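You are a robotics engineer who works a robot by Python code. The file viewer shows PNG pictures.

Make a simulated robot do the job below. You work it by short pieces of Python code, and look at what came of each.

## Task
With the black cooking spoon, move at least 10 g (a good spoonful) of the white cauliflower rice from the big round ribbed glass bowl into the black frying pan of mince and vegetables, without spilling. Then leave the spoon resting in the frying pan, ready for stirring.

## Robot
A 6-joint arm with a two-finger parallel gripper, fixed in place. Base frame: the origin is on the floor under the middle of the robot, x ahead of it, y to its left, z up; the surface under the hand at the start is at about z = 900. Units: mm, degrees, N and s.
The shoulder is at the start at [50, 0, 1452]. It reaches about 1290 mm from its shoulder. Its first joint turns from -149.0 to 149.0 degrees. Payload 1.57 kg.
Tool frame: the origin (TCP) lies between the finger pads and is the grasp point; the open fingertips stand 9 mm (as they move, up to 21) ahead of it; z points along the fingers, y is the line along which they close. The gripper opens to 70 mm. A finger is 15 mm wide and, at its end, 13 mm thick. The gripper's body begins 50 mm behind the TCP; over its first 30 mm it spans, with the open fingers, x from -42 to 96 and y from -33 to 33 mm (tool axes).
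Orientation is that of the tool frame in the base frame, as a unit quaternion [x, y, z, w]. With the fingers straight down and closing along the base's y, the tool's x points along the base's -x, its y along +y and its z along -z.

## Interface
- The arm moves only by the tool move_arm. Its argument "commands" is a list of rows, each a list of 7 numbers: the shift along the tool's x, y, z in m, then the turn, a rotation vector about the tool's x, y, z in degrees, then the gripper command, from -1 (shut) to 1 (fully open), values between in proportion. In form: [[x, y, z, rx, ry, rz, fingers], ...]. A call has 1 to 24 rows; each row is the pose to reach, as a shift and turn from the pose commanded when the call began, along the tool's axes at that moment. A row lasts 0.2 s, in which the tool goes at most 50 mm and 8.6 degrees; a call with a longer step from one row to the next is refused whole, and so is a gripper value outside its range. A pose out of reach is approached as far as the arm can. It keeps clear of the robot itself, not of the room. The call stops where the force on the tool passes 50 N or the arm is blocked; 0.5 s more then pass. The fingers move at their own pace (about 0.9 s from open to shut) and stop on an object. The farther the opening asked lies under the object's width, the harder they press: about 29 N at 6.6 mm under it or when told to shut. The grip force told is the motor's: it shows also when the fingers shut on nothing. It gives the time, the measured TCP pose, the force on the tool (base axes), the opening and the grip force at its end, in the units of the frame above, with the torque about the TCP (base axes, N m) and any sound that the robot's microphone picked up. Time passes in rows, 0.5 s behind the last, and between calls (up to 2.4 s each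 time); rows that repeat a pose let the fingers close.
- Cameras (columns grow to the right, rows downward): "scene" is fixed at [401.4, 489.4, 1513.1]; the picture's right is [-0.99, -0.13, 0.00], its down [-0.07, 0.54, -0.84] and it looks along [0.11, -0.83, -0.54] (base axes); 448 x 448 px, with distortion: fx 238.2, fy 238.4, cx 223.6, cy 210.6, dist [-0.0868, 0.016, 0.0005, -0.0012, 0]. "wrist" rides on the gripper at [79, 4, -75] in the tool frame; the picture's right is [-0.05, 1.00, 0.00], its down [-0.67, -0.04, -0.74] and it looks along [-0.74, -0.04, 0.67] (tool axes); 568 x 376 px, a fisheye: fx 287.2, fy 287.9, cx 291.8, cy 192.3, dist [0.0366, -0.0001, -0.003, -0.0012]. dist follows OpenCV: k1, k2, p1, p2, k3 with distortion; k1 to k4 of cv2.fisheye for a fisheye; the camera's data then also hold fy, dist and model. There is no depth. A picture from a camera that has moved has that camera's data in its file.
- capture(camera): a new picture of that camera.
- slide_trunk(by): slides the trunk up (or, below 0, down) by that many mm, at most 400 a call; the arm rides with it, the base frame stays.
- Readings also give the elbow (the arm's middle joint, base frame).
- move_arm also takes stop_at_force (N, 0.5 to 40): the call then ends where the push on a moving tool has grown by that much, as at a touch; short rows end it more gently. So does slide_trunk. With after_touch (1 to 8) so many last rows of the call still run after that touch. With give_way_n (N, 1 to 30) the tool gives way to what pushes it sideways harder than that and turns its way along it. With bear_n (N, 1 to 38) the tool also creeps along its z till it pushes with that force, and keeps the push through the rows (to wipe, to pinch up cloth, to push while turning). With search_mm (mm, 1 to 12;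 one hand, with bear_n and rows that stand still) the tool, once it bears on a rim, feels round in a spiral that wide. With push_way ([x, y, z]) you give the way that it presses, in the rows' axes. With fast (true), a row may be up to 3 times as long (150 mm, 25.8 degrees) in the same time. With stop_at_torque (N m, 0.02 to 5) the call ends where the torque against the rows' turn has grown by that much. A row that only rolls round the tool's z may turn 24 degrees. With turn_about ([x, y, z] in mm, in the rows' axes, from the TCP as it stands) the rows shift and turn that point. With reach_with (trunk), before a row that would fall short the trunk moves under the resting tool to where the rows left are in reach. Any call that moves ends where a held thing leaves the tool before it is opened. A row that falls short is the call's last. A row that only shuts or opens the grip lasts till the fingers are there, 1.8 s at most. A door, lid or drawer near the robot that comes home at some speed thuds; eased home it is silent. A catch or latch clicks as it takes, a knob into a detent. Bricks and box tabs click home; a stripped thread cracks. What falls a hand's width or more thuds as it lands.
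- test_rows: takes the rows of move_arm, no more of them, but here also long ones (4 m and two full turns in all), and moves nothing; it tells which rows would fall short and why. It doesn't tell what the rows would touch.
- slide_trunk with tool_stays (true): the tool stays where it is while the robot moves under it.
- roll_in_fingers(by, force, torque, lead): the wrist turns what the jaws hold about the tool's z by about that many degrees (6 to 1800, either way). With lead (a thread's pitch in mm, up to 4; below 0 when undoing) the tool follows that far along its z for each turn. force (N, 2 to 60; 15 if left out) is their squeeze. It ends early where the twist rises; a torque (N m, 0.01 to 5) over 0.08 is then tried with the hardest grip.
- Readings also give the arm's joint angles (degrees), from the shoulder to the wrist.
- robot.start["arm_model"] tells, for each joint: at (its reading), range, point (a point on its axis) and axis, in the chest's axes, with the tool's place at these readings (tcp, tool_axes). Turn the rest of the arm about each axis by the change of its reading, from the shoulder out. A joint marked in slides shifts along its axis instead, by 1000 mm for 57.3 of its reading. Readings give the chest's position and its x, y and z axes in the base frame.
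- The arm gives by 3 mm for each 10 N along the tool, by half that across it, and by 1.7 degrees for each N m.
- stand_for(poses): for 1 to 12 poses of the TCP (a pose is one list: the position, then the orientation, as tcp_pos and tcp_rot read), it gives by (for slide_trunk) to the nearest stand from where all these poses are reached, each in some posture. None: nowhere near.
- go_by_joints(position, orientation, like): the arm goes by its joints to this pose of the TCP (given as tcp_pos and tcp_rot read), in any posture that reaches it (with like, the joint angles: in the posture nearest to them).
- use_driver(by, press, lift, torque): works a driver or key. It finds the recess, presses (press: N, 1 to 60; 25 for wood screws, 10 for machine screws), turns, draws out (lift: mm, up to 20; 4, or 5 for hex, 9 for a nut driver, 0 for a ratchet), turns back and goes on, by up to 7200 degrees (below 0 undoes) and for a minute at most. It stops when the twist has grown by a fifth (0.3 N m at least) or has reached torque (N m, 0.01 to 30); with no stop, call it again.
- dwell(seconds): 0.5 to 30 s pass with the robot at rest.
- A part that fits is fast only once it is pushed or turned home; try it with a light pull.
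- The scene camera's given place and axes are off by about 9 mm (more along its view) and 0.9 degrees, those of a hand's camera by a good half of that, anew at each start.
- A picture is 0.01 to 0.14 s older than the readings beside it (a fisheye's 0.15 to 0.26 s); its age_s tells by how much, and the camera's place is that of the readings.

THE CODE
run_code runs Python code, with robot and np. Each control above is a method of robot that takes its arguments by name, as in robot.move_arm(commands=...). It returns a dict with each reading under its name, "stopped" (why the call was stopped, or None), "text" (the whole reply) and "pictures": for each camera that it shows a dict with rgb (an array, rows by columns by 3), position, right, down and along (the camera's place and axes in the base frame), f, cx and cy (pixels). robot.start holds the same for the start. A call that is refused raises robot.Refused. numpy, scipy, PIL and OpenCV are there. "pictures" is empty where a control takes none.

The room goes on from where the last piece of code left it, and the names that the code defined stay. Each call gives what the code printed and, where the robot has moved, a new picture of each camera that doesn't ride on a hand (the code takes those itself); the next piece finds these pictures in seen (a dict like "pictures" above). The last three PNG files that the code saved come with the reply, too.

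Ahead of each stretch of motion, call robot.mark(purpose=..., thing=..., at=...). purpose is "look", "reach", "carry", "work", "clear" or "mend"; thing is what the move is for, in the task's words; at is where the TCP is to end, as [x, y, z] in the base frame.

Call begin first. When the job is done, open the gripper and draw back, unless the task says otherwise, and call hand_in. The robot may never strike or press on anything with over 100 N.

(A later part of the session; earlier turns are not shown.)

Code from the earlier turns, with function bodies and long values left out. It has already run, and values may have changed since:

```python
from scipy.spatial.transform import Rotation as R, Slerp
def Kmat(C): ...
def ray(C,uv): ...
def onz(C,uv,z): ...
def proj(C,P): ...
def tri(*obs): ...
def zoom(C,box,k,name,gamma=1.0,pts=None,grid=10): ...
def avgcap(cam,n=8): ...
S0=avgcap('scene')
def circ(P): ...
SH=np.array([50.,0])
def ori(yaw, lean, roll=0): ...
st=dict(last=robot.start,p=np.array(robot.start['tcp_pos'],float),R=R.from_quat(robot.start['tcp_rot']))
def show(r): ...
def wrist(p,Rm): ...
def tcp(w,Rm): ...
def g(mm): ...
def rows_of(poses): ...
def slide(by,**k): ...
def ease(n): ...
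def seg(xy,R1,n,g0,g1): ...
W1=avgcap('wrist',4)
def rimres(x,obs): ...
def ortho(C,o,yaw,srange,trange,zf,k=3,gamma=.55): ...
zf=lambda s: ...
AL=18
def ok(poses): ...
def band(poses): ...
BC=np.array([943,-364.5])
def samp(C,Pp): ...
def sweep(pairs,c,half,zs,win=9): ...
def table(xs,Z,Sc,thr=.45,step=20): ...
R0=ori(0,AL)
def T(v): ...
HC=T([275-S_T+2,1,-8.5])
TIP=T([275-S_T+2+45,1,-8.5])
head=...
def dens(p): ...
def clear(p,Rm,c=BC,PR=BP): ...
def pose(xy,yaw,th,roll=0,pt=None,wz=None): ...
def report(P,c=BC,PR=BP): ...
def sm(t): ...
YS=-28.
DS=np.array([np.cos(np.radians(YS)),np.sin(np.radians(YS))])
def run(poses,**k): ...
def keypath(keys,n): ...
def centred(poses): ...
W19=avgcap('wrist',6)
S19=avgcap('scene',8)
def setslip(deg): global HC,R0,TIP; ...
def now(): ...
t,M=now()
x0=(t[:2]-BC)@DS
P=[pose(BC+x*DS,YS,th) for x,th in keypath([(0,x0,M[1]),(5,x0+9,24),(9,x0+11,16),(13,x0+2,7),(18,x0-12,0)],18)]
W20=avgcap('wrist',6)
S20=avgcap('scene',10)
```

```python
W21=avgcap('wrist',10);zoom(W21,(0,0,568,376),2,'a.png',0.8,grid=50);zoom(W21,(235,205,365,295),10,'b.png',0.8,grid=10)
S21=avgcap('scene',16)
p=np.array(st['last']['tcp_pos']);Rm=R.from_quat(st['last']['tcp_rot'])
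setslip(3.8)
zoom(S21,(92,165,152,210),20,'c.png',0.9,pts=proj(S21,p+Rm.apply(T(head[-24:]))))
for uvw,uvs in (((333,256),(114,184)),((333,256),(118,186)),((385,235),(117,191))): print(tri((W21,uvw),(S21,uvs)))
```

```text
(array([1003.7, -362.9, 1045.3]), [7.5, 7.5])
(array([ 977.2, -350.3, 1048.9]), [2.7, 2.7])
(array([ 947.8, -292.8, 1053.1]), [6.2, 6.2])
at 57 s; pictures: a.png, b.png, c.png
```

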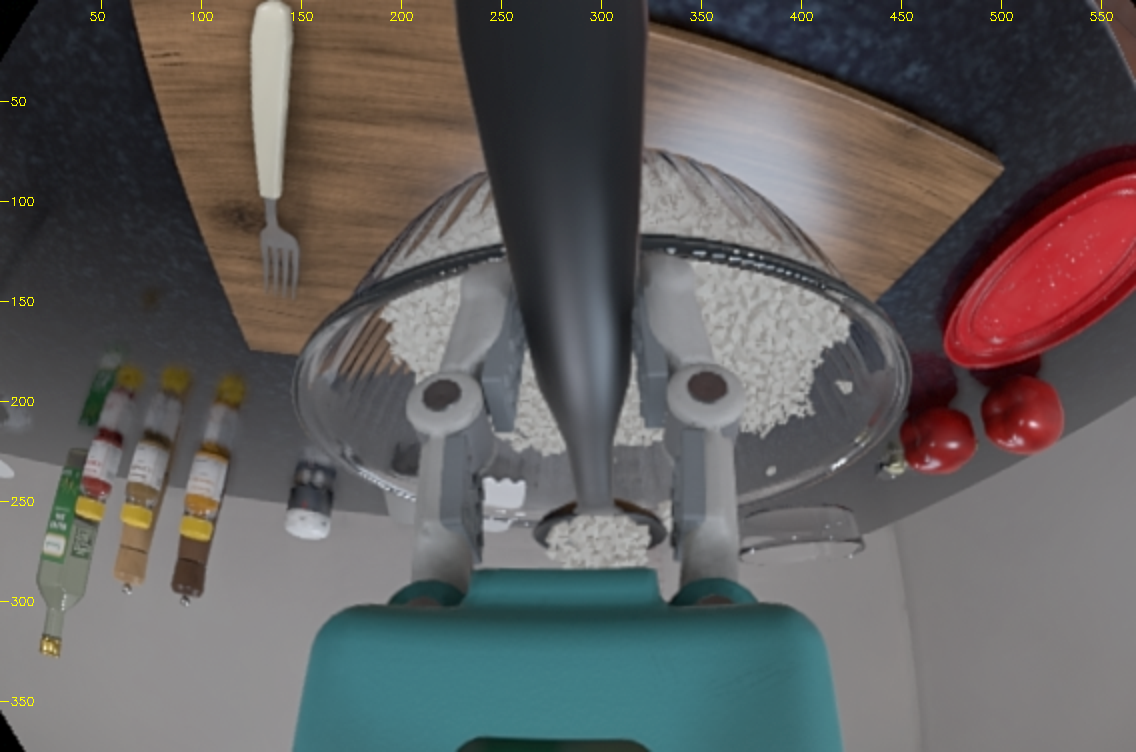

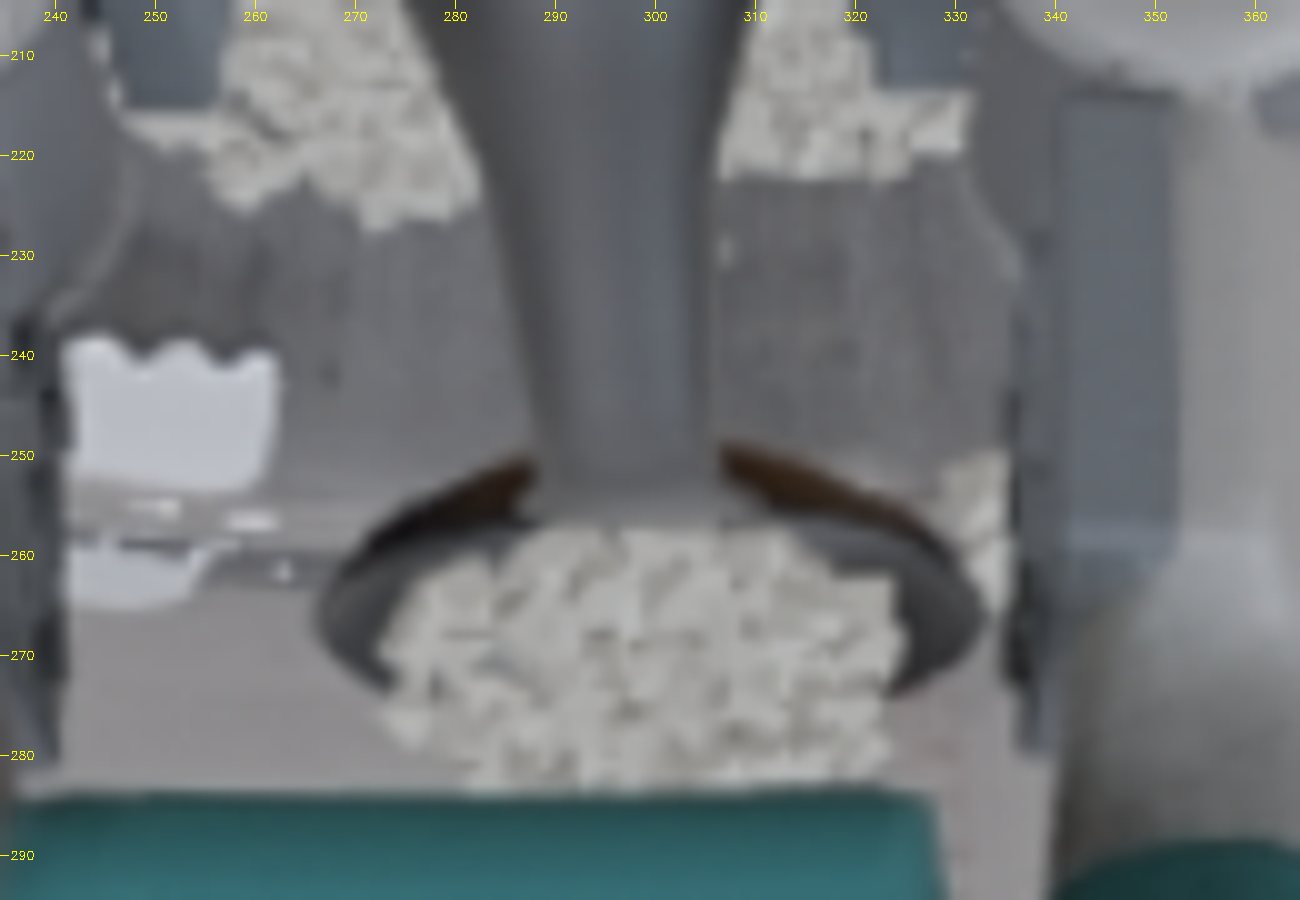

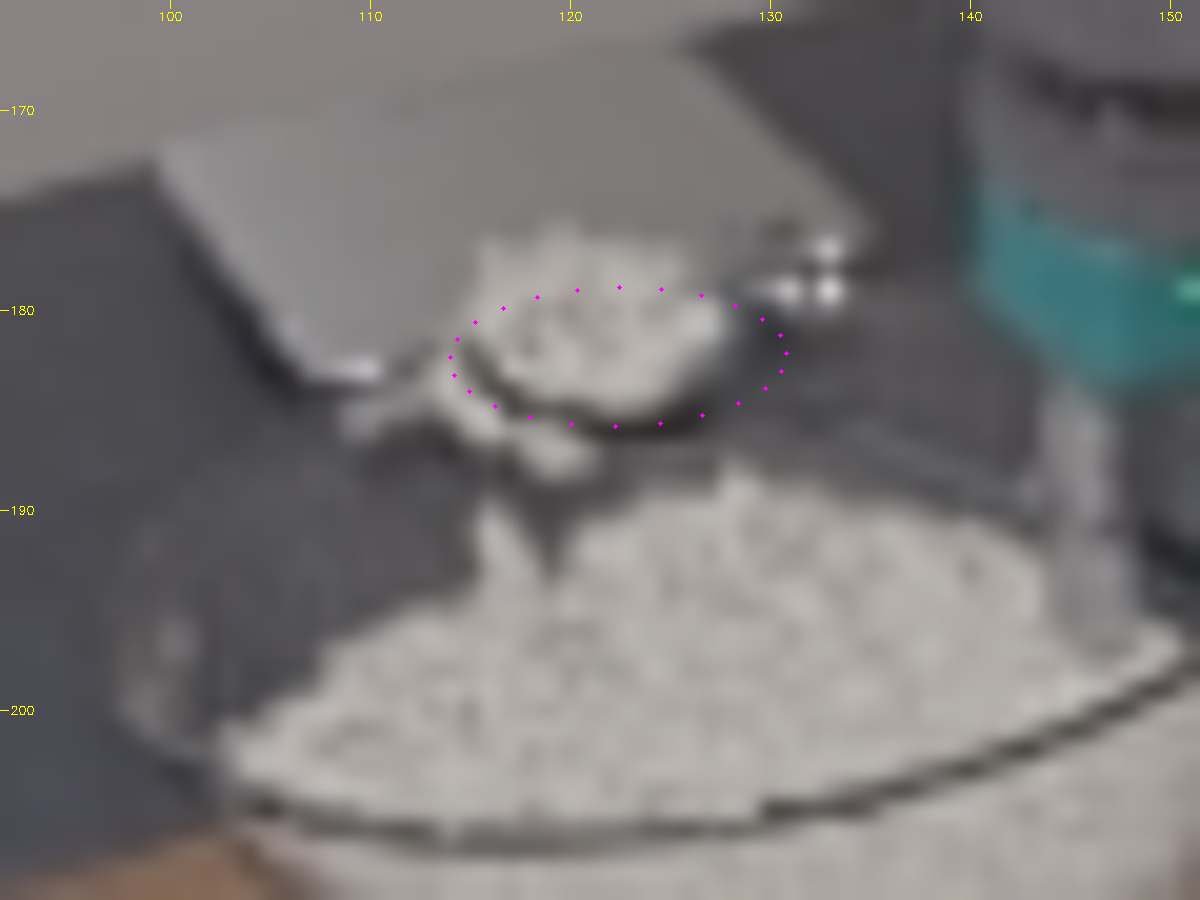

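```python
t,M=now();h0=(st['p']+st['R'].apply(HC))[:2];print(M,h0)
P=[pose(h0+(BC+[-5,-5]-h0)*s,YS,M[1]+(-4-M[1])*s,pt=HC) for s in sm(np.arange(1,6)/5)]
P+= [P[-1]]*5
report(P[:5])
robot.mark(purpose='work',thing='white cauliflower rice',at=P[-1][0].round().tolist())
r=run(P)
W22=avgcap('wrist',8);zoom(W22,(0,0,568,376),2,'a.png',0.8,grid=50);zoom(W22,(235,205,365,295),10,'b.png',0.8,grid=10)
S22=avgcap('scene',16)
def meas(): return np.array(st['last']['tcp_pos']),R.from_quat(st['last']['tcp_rot'])
p,Rm=meas()
zoom(S22,(92,165,162,215),18,'c.png',0.9,pts=proj(S22,p+Rm.apply(T(head[-24:]))))
```

```text
[-28.    1.1  -0. ] [ 969.3 -378.5]
tcp [ 806.7 -294.  1070.3] tip [1005.8 -398.7 1059.5] headz 1060 clear [70, 28, 26] step 4
tcp [ 798.8 -291.7 1071.3] tip [ 998.  -396.4 1065.5] headz 1065 clear [79, 30, 29] step 8
tcp [ 789.4 -288.9 1072.6] tip [ 988.7 -393.8 1072.8] headz 1071 clear [91, 33, 35] step 10
tcp [ 781.7 -286.7 1073.8] tip [ 980.9 -391.5 1078.9] headz 1076 clear [100, 36, 41] step 8
tcp [ 778.5 -285.8 1074.3] tip [ 977.6 -390.6 1081.6] headz 1078 clear [98, 38, 44] step 3
centres [1.  1.4 1.  1. ]
band .....##########......
{'stopped': None, 't': 58.7, 'tcp_pos': [780.0, -288.2, 1072.0], 'tcp_rot': [0.238, 0.958, -0.039, 0.152], 'contact_force': [0.5, 0.4, -0.3], 'wrist_torque': [0.02, 0.05, -0.01], 'opening': 22.6, 'grip_force': 28.6, 'joint angles': [21.0, 0.0, 7.1, 7.1, -2.2, -72.2, 7.3], 'chest position': [-0.2, -0.8, 1250.1]}
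  > mean force: [-0.68, -0.23, -0.3]
  > joints allow a turn about the tool's z of: [160.0, -180.0]
cmd [ 778.5 -285.8 1074.3] err [ 1.5 -2.4 -2.3] [-0.1  0.2  0.1]
at 59 s; pictures: scene, a.png, b.png, c.png
```

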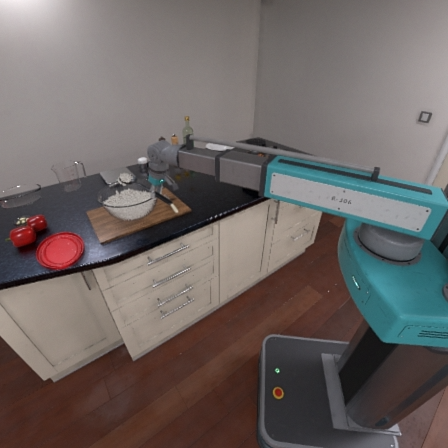

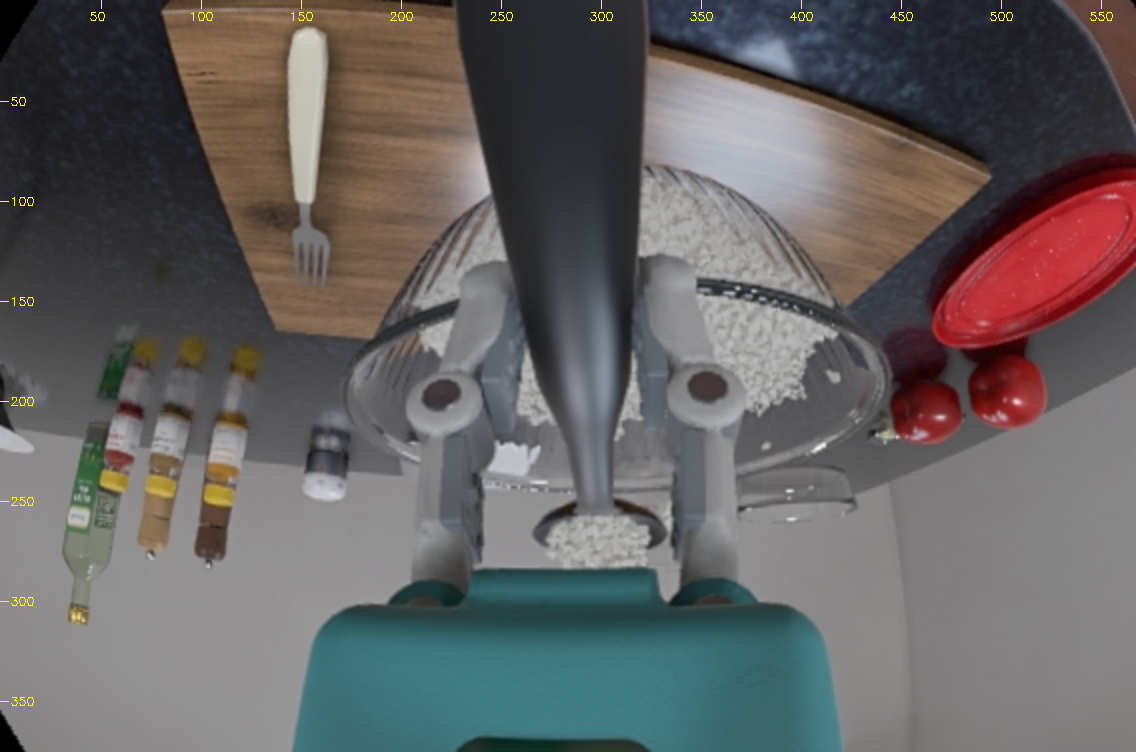

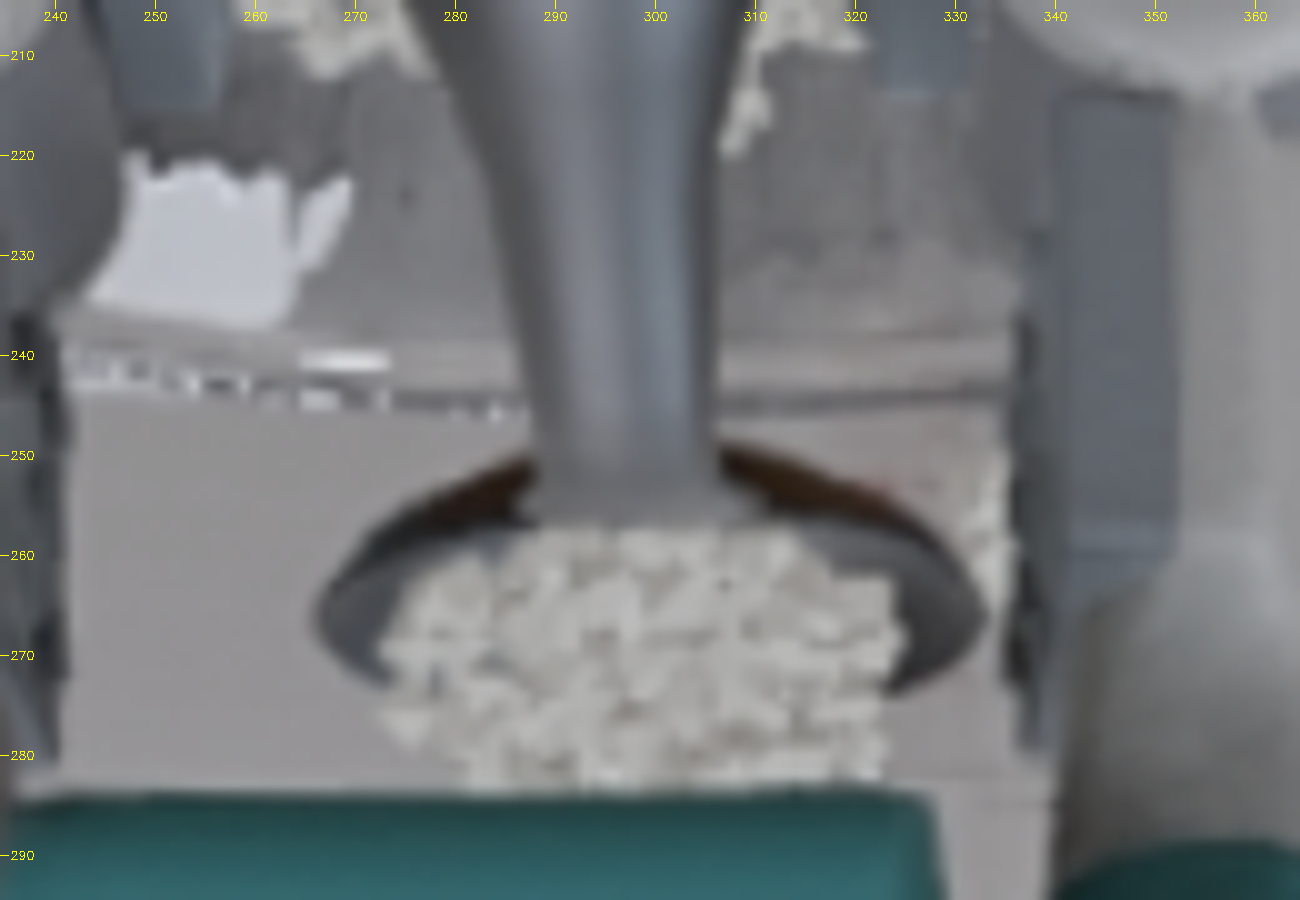

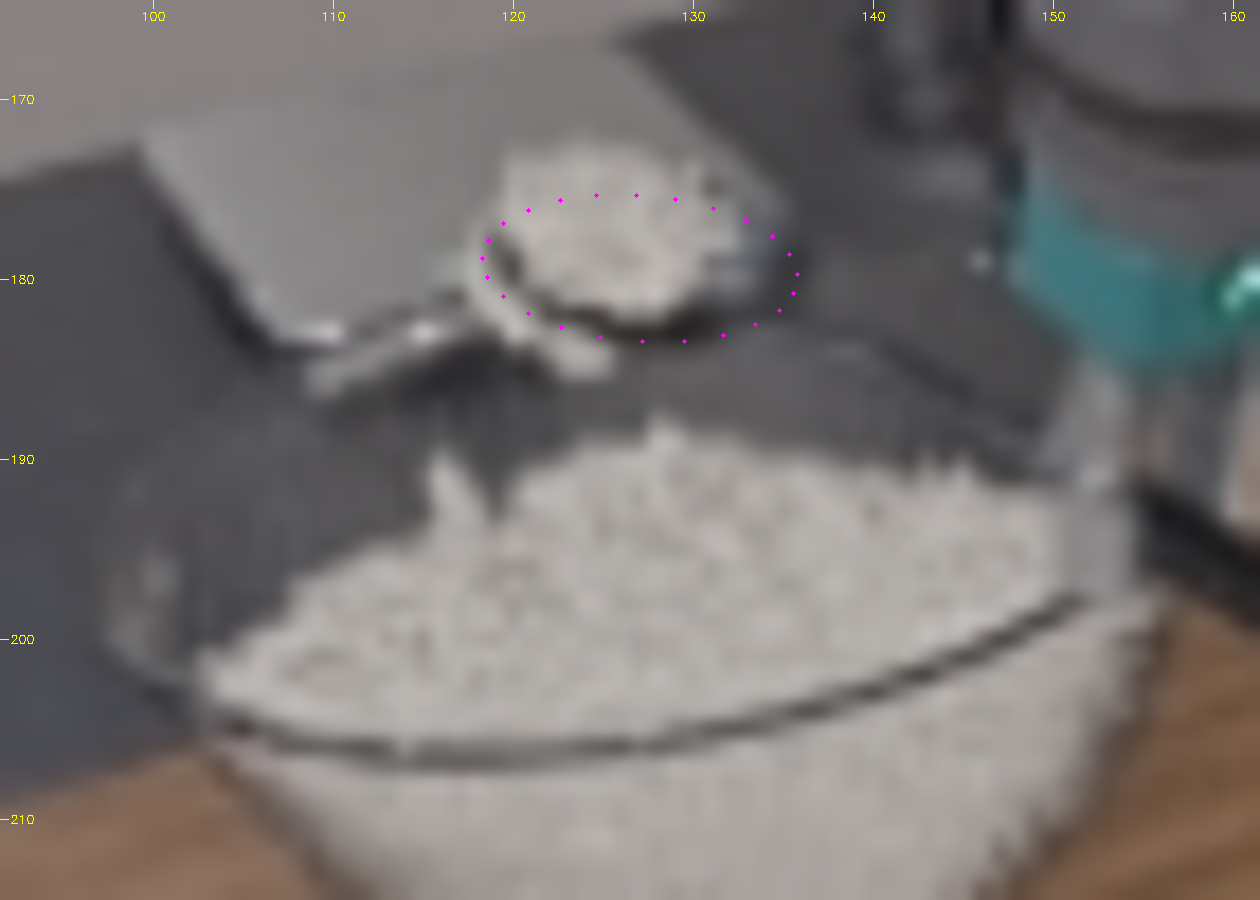

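```python
PCN=np.array([323.6,-935.6])
def trap(n,k):
    t=(np.arange(n*20)+.5)/20;v=np.where(t<k,(1-np.cos(np.pi*t/k))/2,np.where(t>n-k,(1-np.cos(np.pi*(n-t)/k))/2,1.));s=np.cumsum(v);return (s/s[-1])[19::20]
h0=(st['p']+st['R'].apply(HC))[:2];u=(PCN-h0)/np.linalg.norm(PCN-h0);h1=PCN-35*u
P=[pose(h0+(h1-h0)*s,YS+5*s,-4,pt=HC) for s in trap(24,6)]
print(max(np.linalg.norm(a[0]-b[0]) for a,b in zip(P[:-1],P[1:])),min(min(clear(p,Rm)) for p,Rm,_ in P))
robot.mark(purpose='carry',thing='white cauliflower rice',at=P[-1][0].round().tolist())
r=run(P)
W23=avgcap('wrist',8);zoom(W23,(0,0,568,376),2,'a.png',0.8,grid=50)
S23=avgcap('scene',16);p,Rm=meas()
zoom(S23,(80,120,320,250),6,'b.png',0.7,grid=20)
zoom(S23,(235,120,305,175),18,'c.png',0.8,pts=proj(S23,p+Rm.apply(T(head[-24:]))))
```

```text
45.28722154071852 37
centres [ 0.8 -0.6 -3.6 -0.6]
band .........####........
{'stopped': None, 't': 60.0, 'tcp_pos': [749.1, -317.3, 1073.3], 'tcp_rot': [0.238, 0.958, -0.038, 0.153], 'contact_force': [-0.7, 0.2, -0.9], 'wrist_torque': [0.01, 0.05, -0.01], 'opening': 22.6, 'grip_force': 28.8, 'joint angles': [24.1, 0.0, 6.6, 6.6, -1.2, -71.9, 4.0], 'chest position': [-0.0, -0.7, 1250.1]}
  > out of reach, approached as far as the arm can: row 4 (row 4: the arm can't take that pose from this posture; short by 10.0 mm and 0.0 degrees)
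  > joints allow a turn about the tool's z of: [160.0, -170.0]
cmd [ 749.1 -317.3 1073.3] err [0. 0. 0.] [0. 0. 0.]
at 60 s; pictures: scene, a.png, b.png, c.png
```

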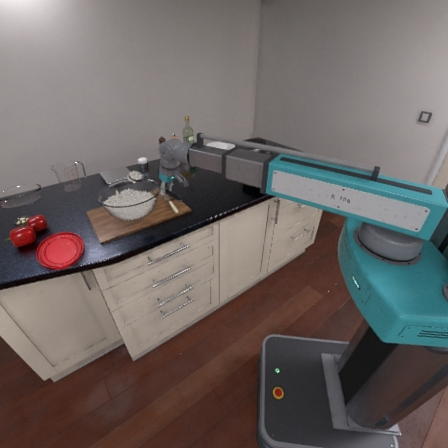

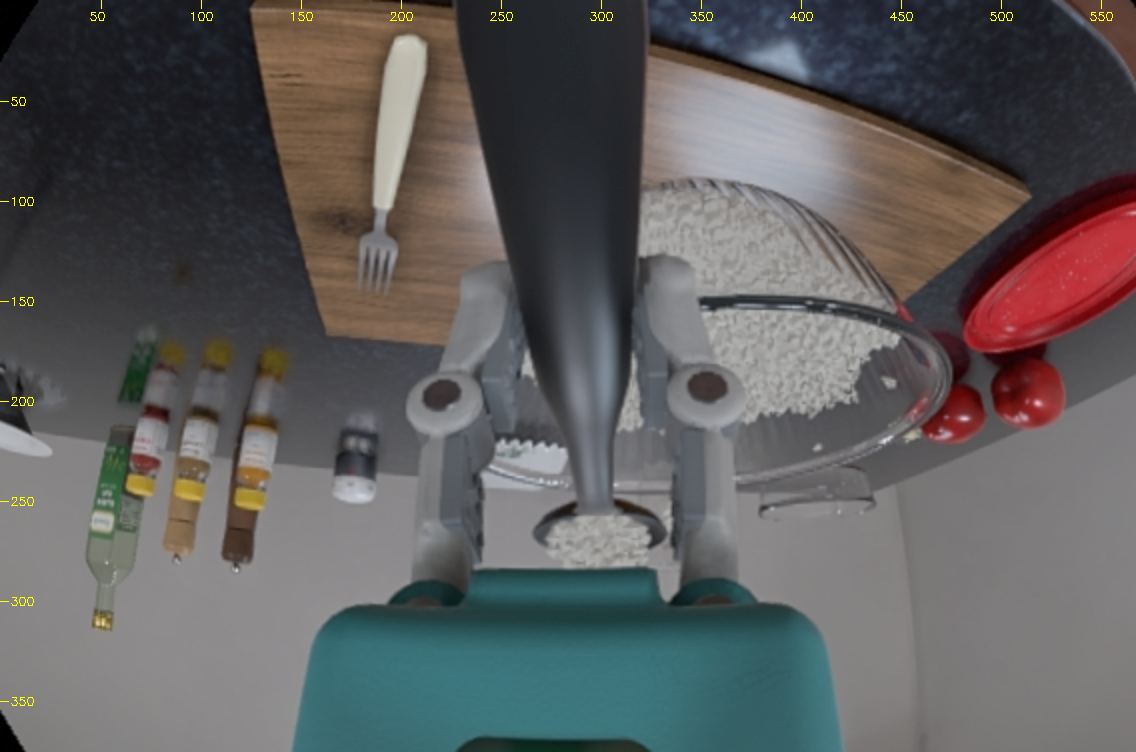

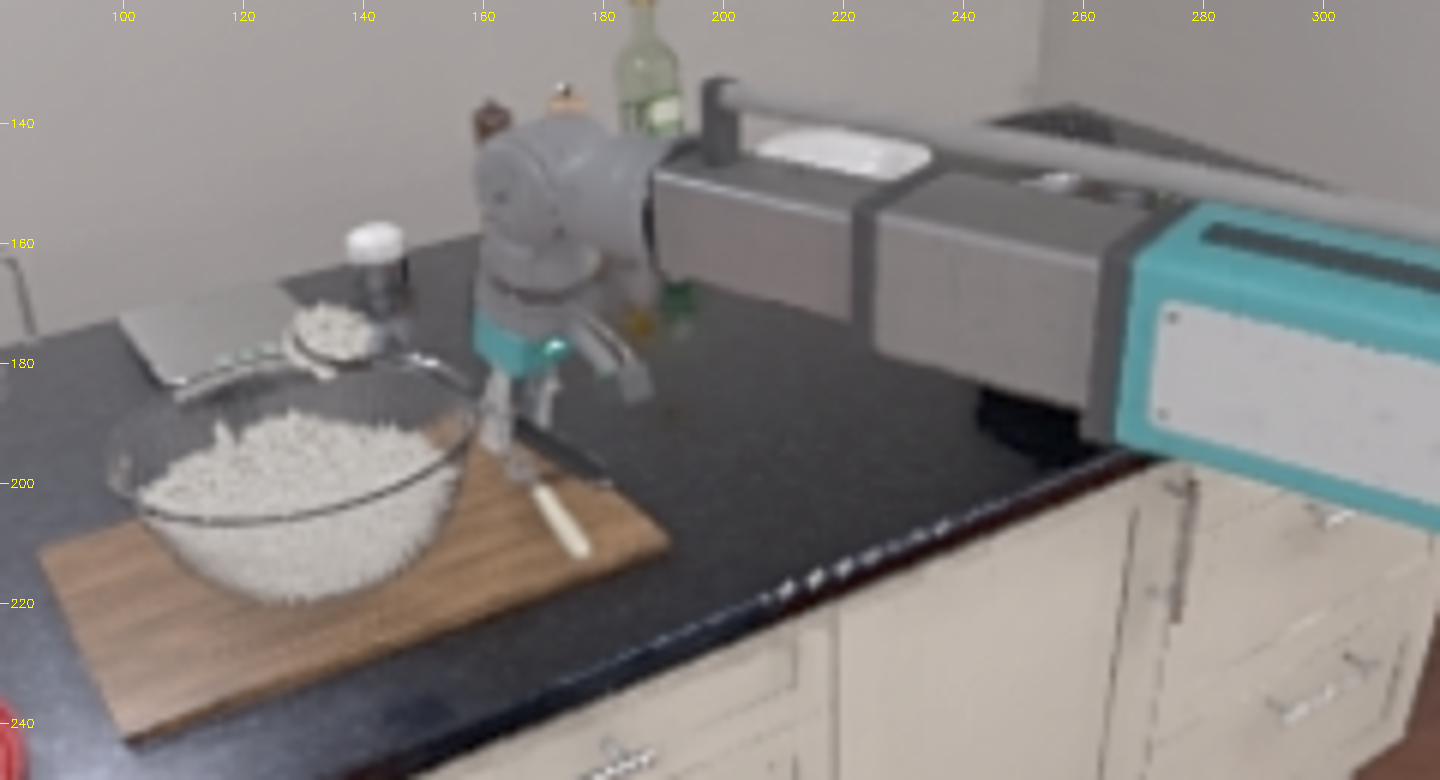

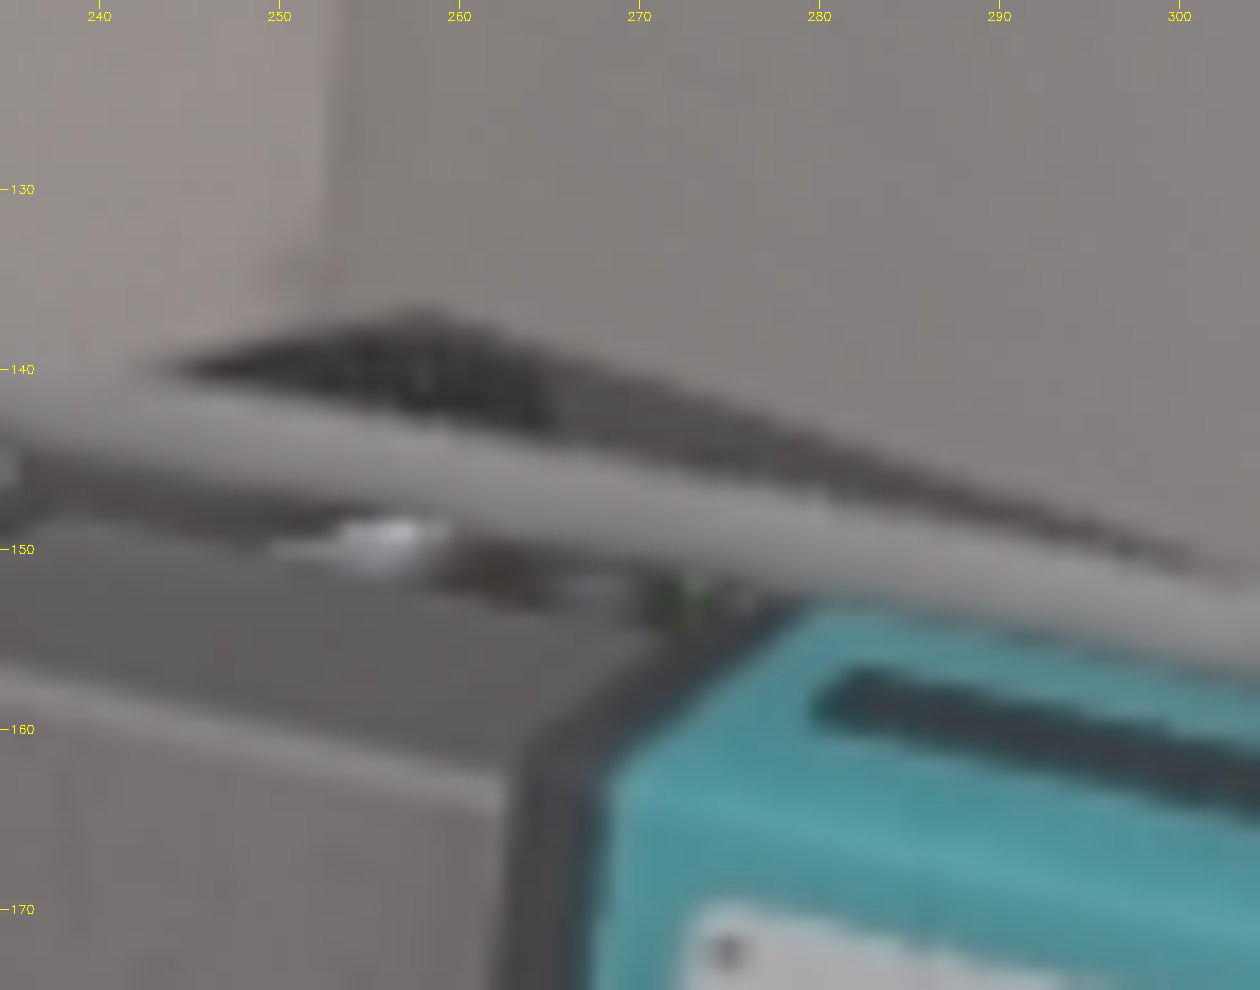

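```python
t,M=now();print(M)
h0=(st['p']+st['R'].apply(HC))[:2];u=(PCN-h0)/np.linalg.norm(PCN-h0);h1=PCN-35*u
dzs=np.arange(-6,6.01,.25)
for L in (25,50,100,200,300,400,500,600,700,760):
    m=np.array([ok([(st['p']+[u[0]*L,u[1]*L,dz],st['R'],-1)]) for dz in dzs])
    print('%4d'%L,''.join('#' if x else '.' for x in m),dzs[m].mean() if m.any() else None)
```

```text
[-27.9  -3.9   0. ]
  25 ..............#####################.............. 0.0
  50 .............####################................ -0.375
 100 ....................####################......... 1.375
 200 ....................#########################.... 2.0
 300 .............................##################.. 3.375
 400 ..............................#################.. 3.5
 500 ................................##############... 3.625
 600 .................................#######......... 3.0
 700 ................................................. None
 760 ................................................. None
at 60 s; pictures: scene
```

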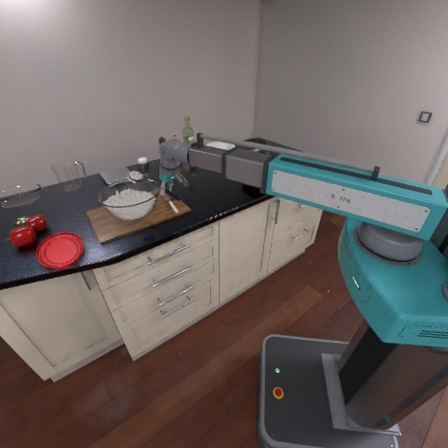

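```python
import time
P=[pose(h0+(h1-h0)*s,M[0]+5*s,M[1],pt=HC) for s in trap(24,6)]
def off(P,o): return [(p+[0,0,d],Rm,gr) for (p,Rm,gr),d in zip(P,o)]
t0=time.time();c=[]
dzs=np.arange(-8,10.01,.5)
for i in range(len(P)):
    m=np.array([ok(off(P[:i+2],c+[dz,dz])) for dz in dzs])
    c.append(dzs[m].mean() if m.any() else c[-1])
    w=wrist(P[i][0],P[i][1])
    print('%2d'%i,''.join('#' if x else '.' for x in m),round(c[-1],2),'L %.0f r %.0f'%(np.linalg.norm(P[i][0]-st['p']),np.linalg.norm(w[:2]-SH)))
print(time.time()-t0)
```

```text
0 ............###########.............. 0.5 L 1 r 709
 1 ..............#########.............. 1.0 L 7 r 707
 2 ..............##########............. 1.25 L 23 r 701
 3 .................########............ 2.25 L 50 r 692
 4 .................###########......... 3.0 L 87 r 681
 5 .................##########.......... 2.75 L 129 r 670
 6 .................#########........... 2.5 L 172 r 662
 7 ..................########........... 2.75 L 215 r 657
 8 ..................#########.......... 3.0 L 258 r 654
 9 ................###########.......... 2.5 L 300 r 654
10 ................##########........... 2.25 L 343 r 658
11 ...............#########............. 1.5 L 386 r 664
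12 ..............#######................ 0.5 L 429 r 672
13 ...........##########................ -0.25 L 472 r 684
14 ...........#######................... -1.0 L 515 r 697
15 .........#########................... -1.5 L 558 r 714
16 ..........##########................. -0.75 L 601 r 732
17 ...........#########................. -0.5 L 644 r 752
18 ..............#######................ 0.5 L 686 r 774
19 ..............########............... 0.75 L 722 r 794
20 .............#########............... 0.5 L 749 r 810
21 ..............##########............. 1.25 L 765 r 820
22 ..............##########............. 1.25 L 771 r 823
23 .............############............ 1.25 L 772 r 824
259.54354095458984
at 60 s; pictures: scene
```

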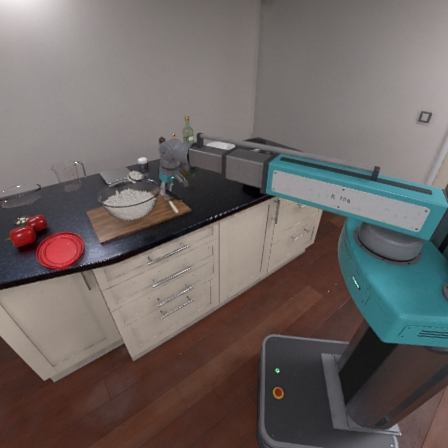

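```python
cs=[0.4,0.8,1.3,2.0,2.6,2.8,2.8,2.8,2.8,2.6,2.2,1.5,0.6,-0.3,-1.0,-1.3,-1.0,-0.4,0.3,0.7,0.9,1.1,1.2,1.2]
Q=off(P,cs)
m=[ok(off(Q,[d]*24)) for d in (-2,-1.5,-1,0,1,1.5,2)];print(m)
def raw(Q,P,**k):
    r=robot.move_arm(commands=rows_of(Q),**k);st['last']=r
    r['bad']=bool(r['stopped']) or 'out of reach' in r['text']
    if r['bad']: st['p']=np.array(r['tcp_pos'],float);st['R']=R.from_quat(r['tcp_rot'])
    else: st['p']=np.array(P[-1][0],float);st['R']=P[-1][1]
    show(r);print('cmd',st['p'],'err',np.array(r['tcp_pos'])-st['p'],(R.from_quat(r['tcp_rot'])*st['R'].inv()).as_rotvec(degrees=True));return r
assert all(m[2:5])
robot.mark(purpose='carry',thing='white cauliflower rice',at=P[-1][0].round().tolist())
r=raw(Q,P)
W23=avgcap('wrist',8);zoom(W23,(0,0,568,376),2,'a.png',0.8,grid=50)
S23=avgcap('scene',12);p,Rm=meas()
zoom(S23,(80,120,320,250),6,'b.png',0.7,grid=20)
zoom(S23,(235,120,305,175),18,'c.png',0.8,pts=proj(S23,p+Rm.apply(T(head[-24:]))))
```

```text
[False, True, True, True, True, True, False]
{'stopped': None, 't': 63.8, 'tcp_pos': [352.1, -689.8, 1072.6], 'tcp_rot': [0.206, 0.966, -0.033, 0.155], 'contact_force': [0.1, 0.0, -0.6], 'wrist_torque': [0.0, 0.01, -0.01], 'opening': 22.6, 'grip_force': 29.2, 'joint angles': [69.6, 0.0, 6.6, 6.6, 13.2, -77.4, -46.9], 'chest position': [-0.2, -0.7, 1249.8]}
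  > out of reach, approached as far as the arm can: row 16 (row 16: the arm can't take that pose from this posture; short by 11.0 mm and 0.0 degrees)
  > joints allow a turn about the tool's z of: [220.0, -120.0]
cmd [ 352.1 -689.8 1072.6] err [0. 0. 0.] [0. 0. 0.]
at 64 s; pictures: scene, a.png, b.png, c.png
```

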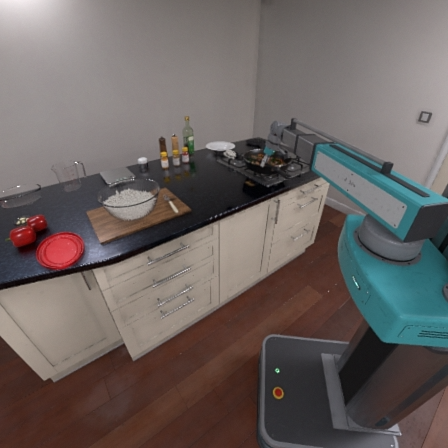

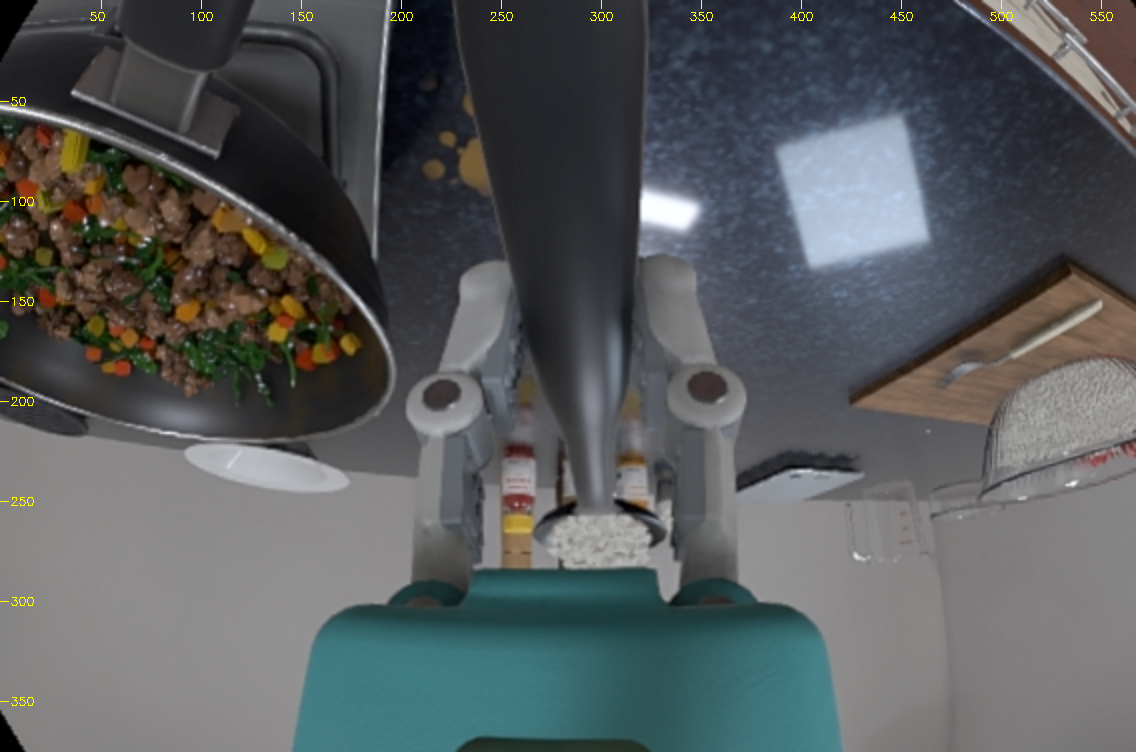

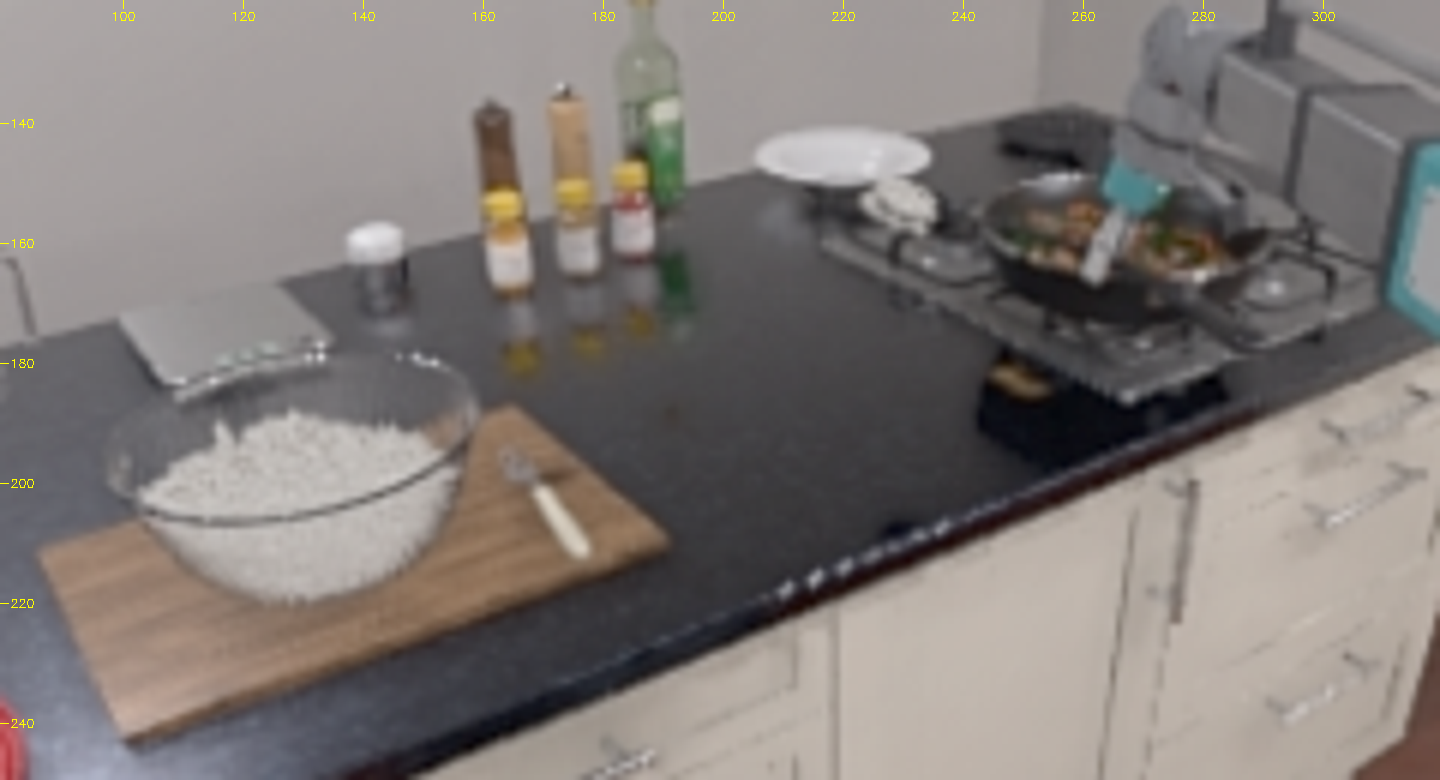

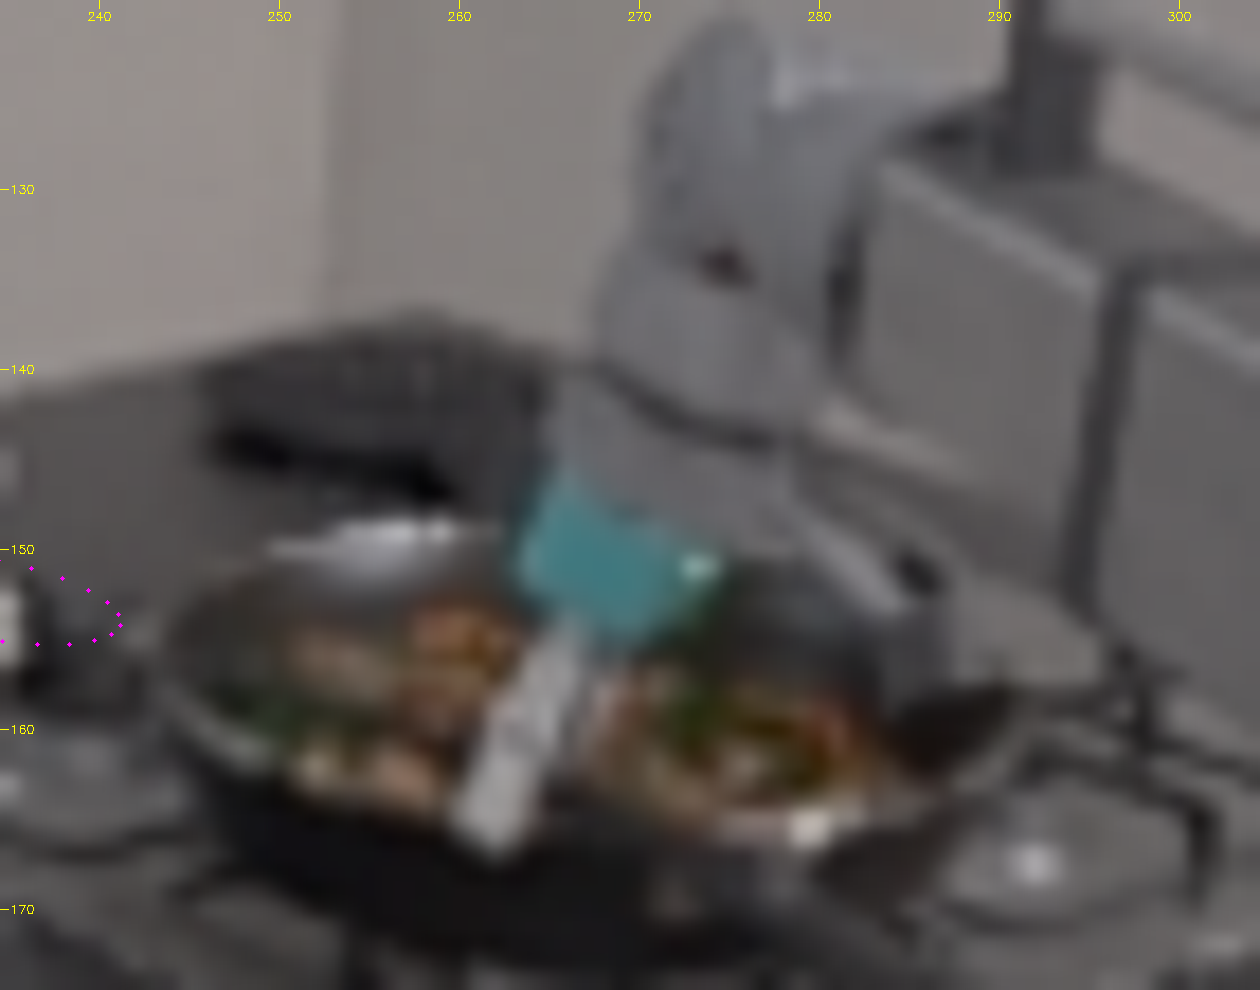

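```python
a,e1=tri((W23,(108,78)),(W1,(107,66)));b,e2=tri((W23,(35,46)),(W1,(67,7)));print(a,e1,b,e2)
mid=(a+b)/2;dh=(mid[:2]-PCN)/np.linalg.norm(mid[:2]-PCN);print('handle az',np.degrees(np.arctan2(dh[1],dh[0])))
d=ray(S0,[(289,176)])[0];nn=np.array([-dh[1],dh[0]]);lam=((PCN-S0['position'][:2])@nn)/(d[:2]@nn);print('handle end',S0['position']+lam*d)
def mapband(P,step=.5):
    c=[]
    for i in range(len(P)):
        c0=c[-1] if c else 0.
        dzs=np.round(c0*2)/2+np.arange(-4,4.01,step)
        m=np.array([ok(off(P[:i+2],c+[dz,dz])) for dz in dzs])
        c.append(float(dzs[m].mean()) if m.any() else c0)
        if m.sum()<6: print('narrow row',i,m.sum())
    c=np.array(c);cs=np.convolve(np.r_[c[0],c[0],c,c[-1]],[.15,.35,.35,.15],'valid')
    Q=off(P,cs);m=[ok(off(Q,[d]*len(Q))) for d in (-2,-1.5,-1,0,1,1.5,2)]
    print(np.round(cs,1),m);assert all(m[2:5]);return Q
t,M=now();print(M)
h0=(st['p']+st['R'].apply(HC))[:2];h1=PCN+[10,10]
P=[pose(h0+(h1-h0)*s,M[0]+(-12-M[0])*s,M[1]+2*s,pt=HC) for s in trap(18,5)]
print(max(np.linalg.norm(a[0]-b[0]) for a,b in zip(P[:-1],P[1:])))
print([(p+Rm.apply(T([-97,0,-23]))).round().tolist() for p,Rm,_ in P[::2]])
Q=mapband(P)
```

```text
[ 304.  -784.9 1001.8] [1.3, 1.3] [ 257.4 -797.1 1003.6] [0.2, 0.2]
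handle az 106.51425768949282
handle end [ 226.6 -608.4 1026.9]
[-24.1  -4.    0. ]
21.524782848382984
[[265.0, -652.0, 1043.0], [253.0, -663.0, 1043.0], [225.0, -693.0, 1043.0], [194.0, -726.0, 1043.0], [163.0, -760.0, 1044.0], [132.0, -793.0, 1044.0], [101.0, -827.0, 1044.0], [74.0, -857.0, 1044.0], [64.0, -869.0, 1044.0]]
[ 0.1  0.3  0.6  1.   1.4  1.6  1.5  1.3  1.2  1.2  1.   0.6  0.  -0.5
 -0.8 -0.9 -0.9 -0.8] [True, True, True, True, True, True, True]
at 64 s; pictures: scene
```

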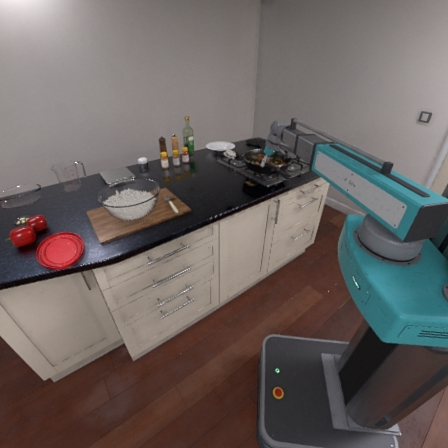

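```python
robot.mark(purpose='carry',thing='white cauliflower rice',at=(P[-1][0]+[0,0,75]).round().tolist())
r=slide(75,stop_at_force=15)
W24=avgcap('wrist',6);zoom(W24,(0,0,568,376),2,'a.png',0.8,grid=50)
```

```text
{'stopped': None, 't': 69.1, 'tcp_pos': [351.7, -689.9, 1147.9], 'tcp_rot': [0.206, 0.966, -0.033, 0.155], 'contact_force': [0.1, -0.6, -0.1], 'wrist_torque': [0.02, 0.1, 0.04], 'opening': 22.6, 'grip_force': 29.0, 'joint angles': [69.6, 0.0, 6.6, 6.6, 13.2, -77.3, -46.9], 'chest position': [0.2, 0.2, 1323.9]}
at 69 s; pictures: scene, a.png
```

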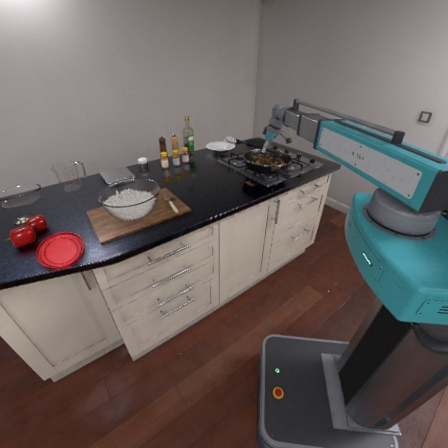

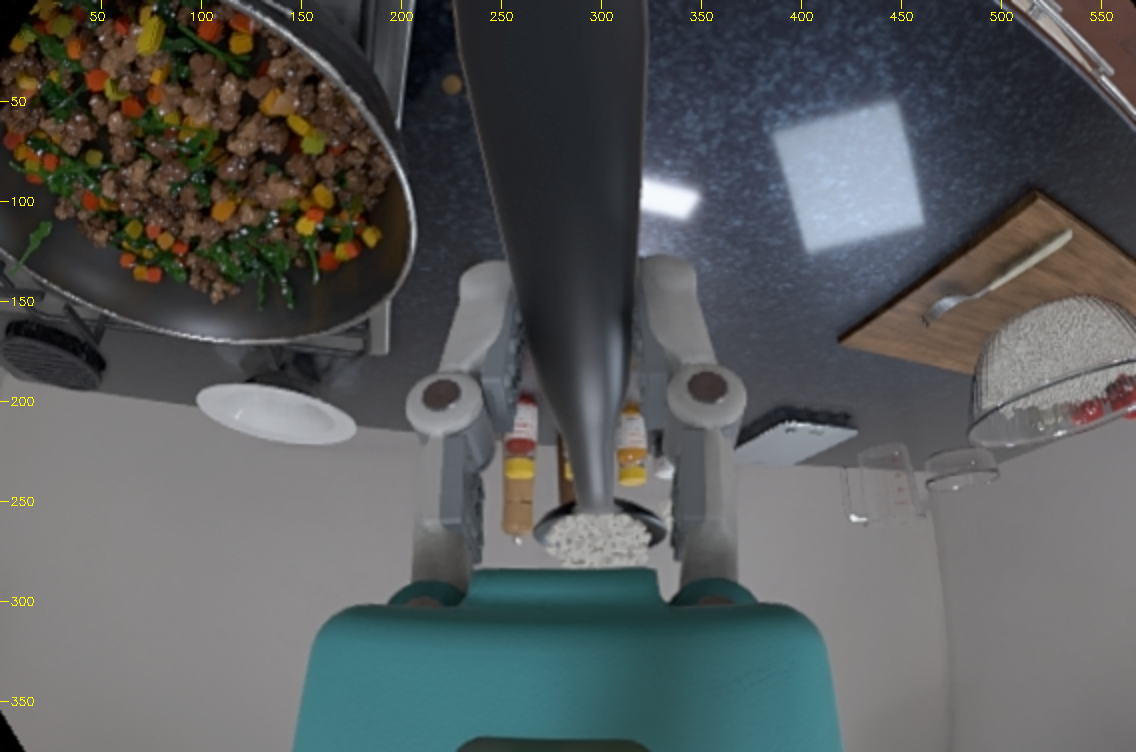

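```python
t,M=now();print(t,M)
DUMP=PCN+[-10,30]
n=24;ss=trap(n,5)
P=[pose(t[:2]+(DUMP+[12,0]-t[:2])*s,M[0]+(-5-M[0])*s,M[1]+14*sm(((i+1)/n-.6)/.4)) for i,s in enumerate(ss)]
print(max(np.linalg.norm(a[0]-b[0]) for a,b in zip(P[:-1],P[1:])))
D=[pose(DUMP+[12*(1-s),0],-5+15*s,10+60*s) for s in np.arange(1,13)/12]
print([robot.test_rows(commands=rows_of(off(P[1::2]+D,[d]*24)))['text'][:110] for d in (-1,0,1)])
Q=mapband(P)
robot.mark(purpose='carry',thing='white cauliflower rice',at=P[-1][0].round().tolist())
r=raw(Q,P)
W25=avgcap('wrist',8);zoom(W25,(0,0,568,376),2,'a.png',0.8,grid=50)
S25=avgcap('scene',12);p,Rm=meas()
zoom(S25,(235,115,315,180),16,'c.png',0.8,pts=proj(S25,p+Rm.apply(T(head[-24:]))))
```

```text
[ 558.  -780.7 1154. ] [-24.1  -4.    0. ]
17.061030550554186
['every row is in reach', 'every row is in reach', 'every row is in reach']
[-0.2 -0.1  0.1  0.4  0.6  0.7  0.6  0.5  0.5  0.4  0.2 -0.1 -0.6 -1.1
 -1.5 -1.8 -1.8 -1.7 -1.4 -1.1 -1.  -0.9 -0.8 -0.8] [True, True, True, True, True, True, False]
{'stopped': None, 't': 74.0, 'tcp_pos': [104.3, -887.9, 1138.8], 'tcp_rot': [0.044, 0.998, -0.002, 0.037], 'contact_force': [0.0, -0.4, -0.9], 'wrist_torque': [0.03, 0.06, -0.01], 'opening': 22.6, 'grip_force': 29.2, 'joint angles': [87.4, 0.0, 11.7, 11.7, 4.3, -89.3, -82.3], 'chest position': [0.1, 0.2, 1323.8]}
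  > joints allow a turn about the tool's z of: [250.0, -90.0]
cmd [ 106.2 -887.4 1137.9] err [-1.9 -0.5  0.9] [-0.  -0.  -0.1]
at 74 s; pictures: scene, a.png, c.png
```

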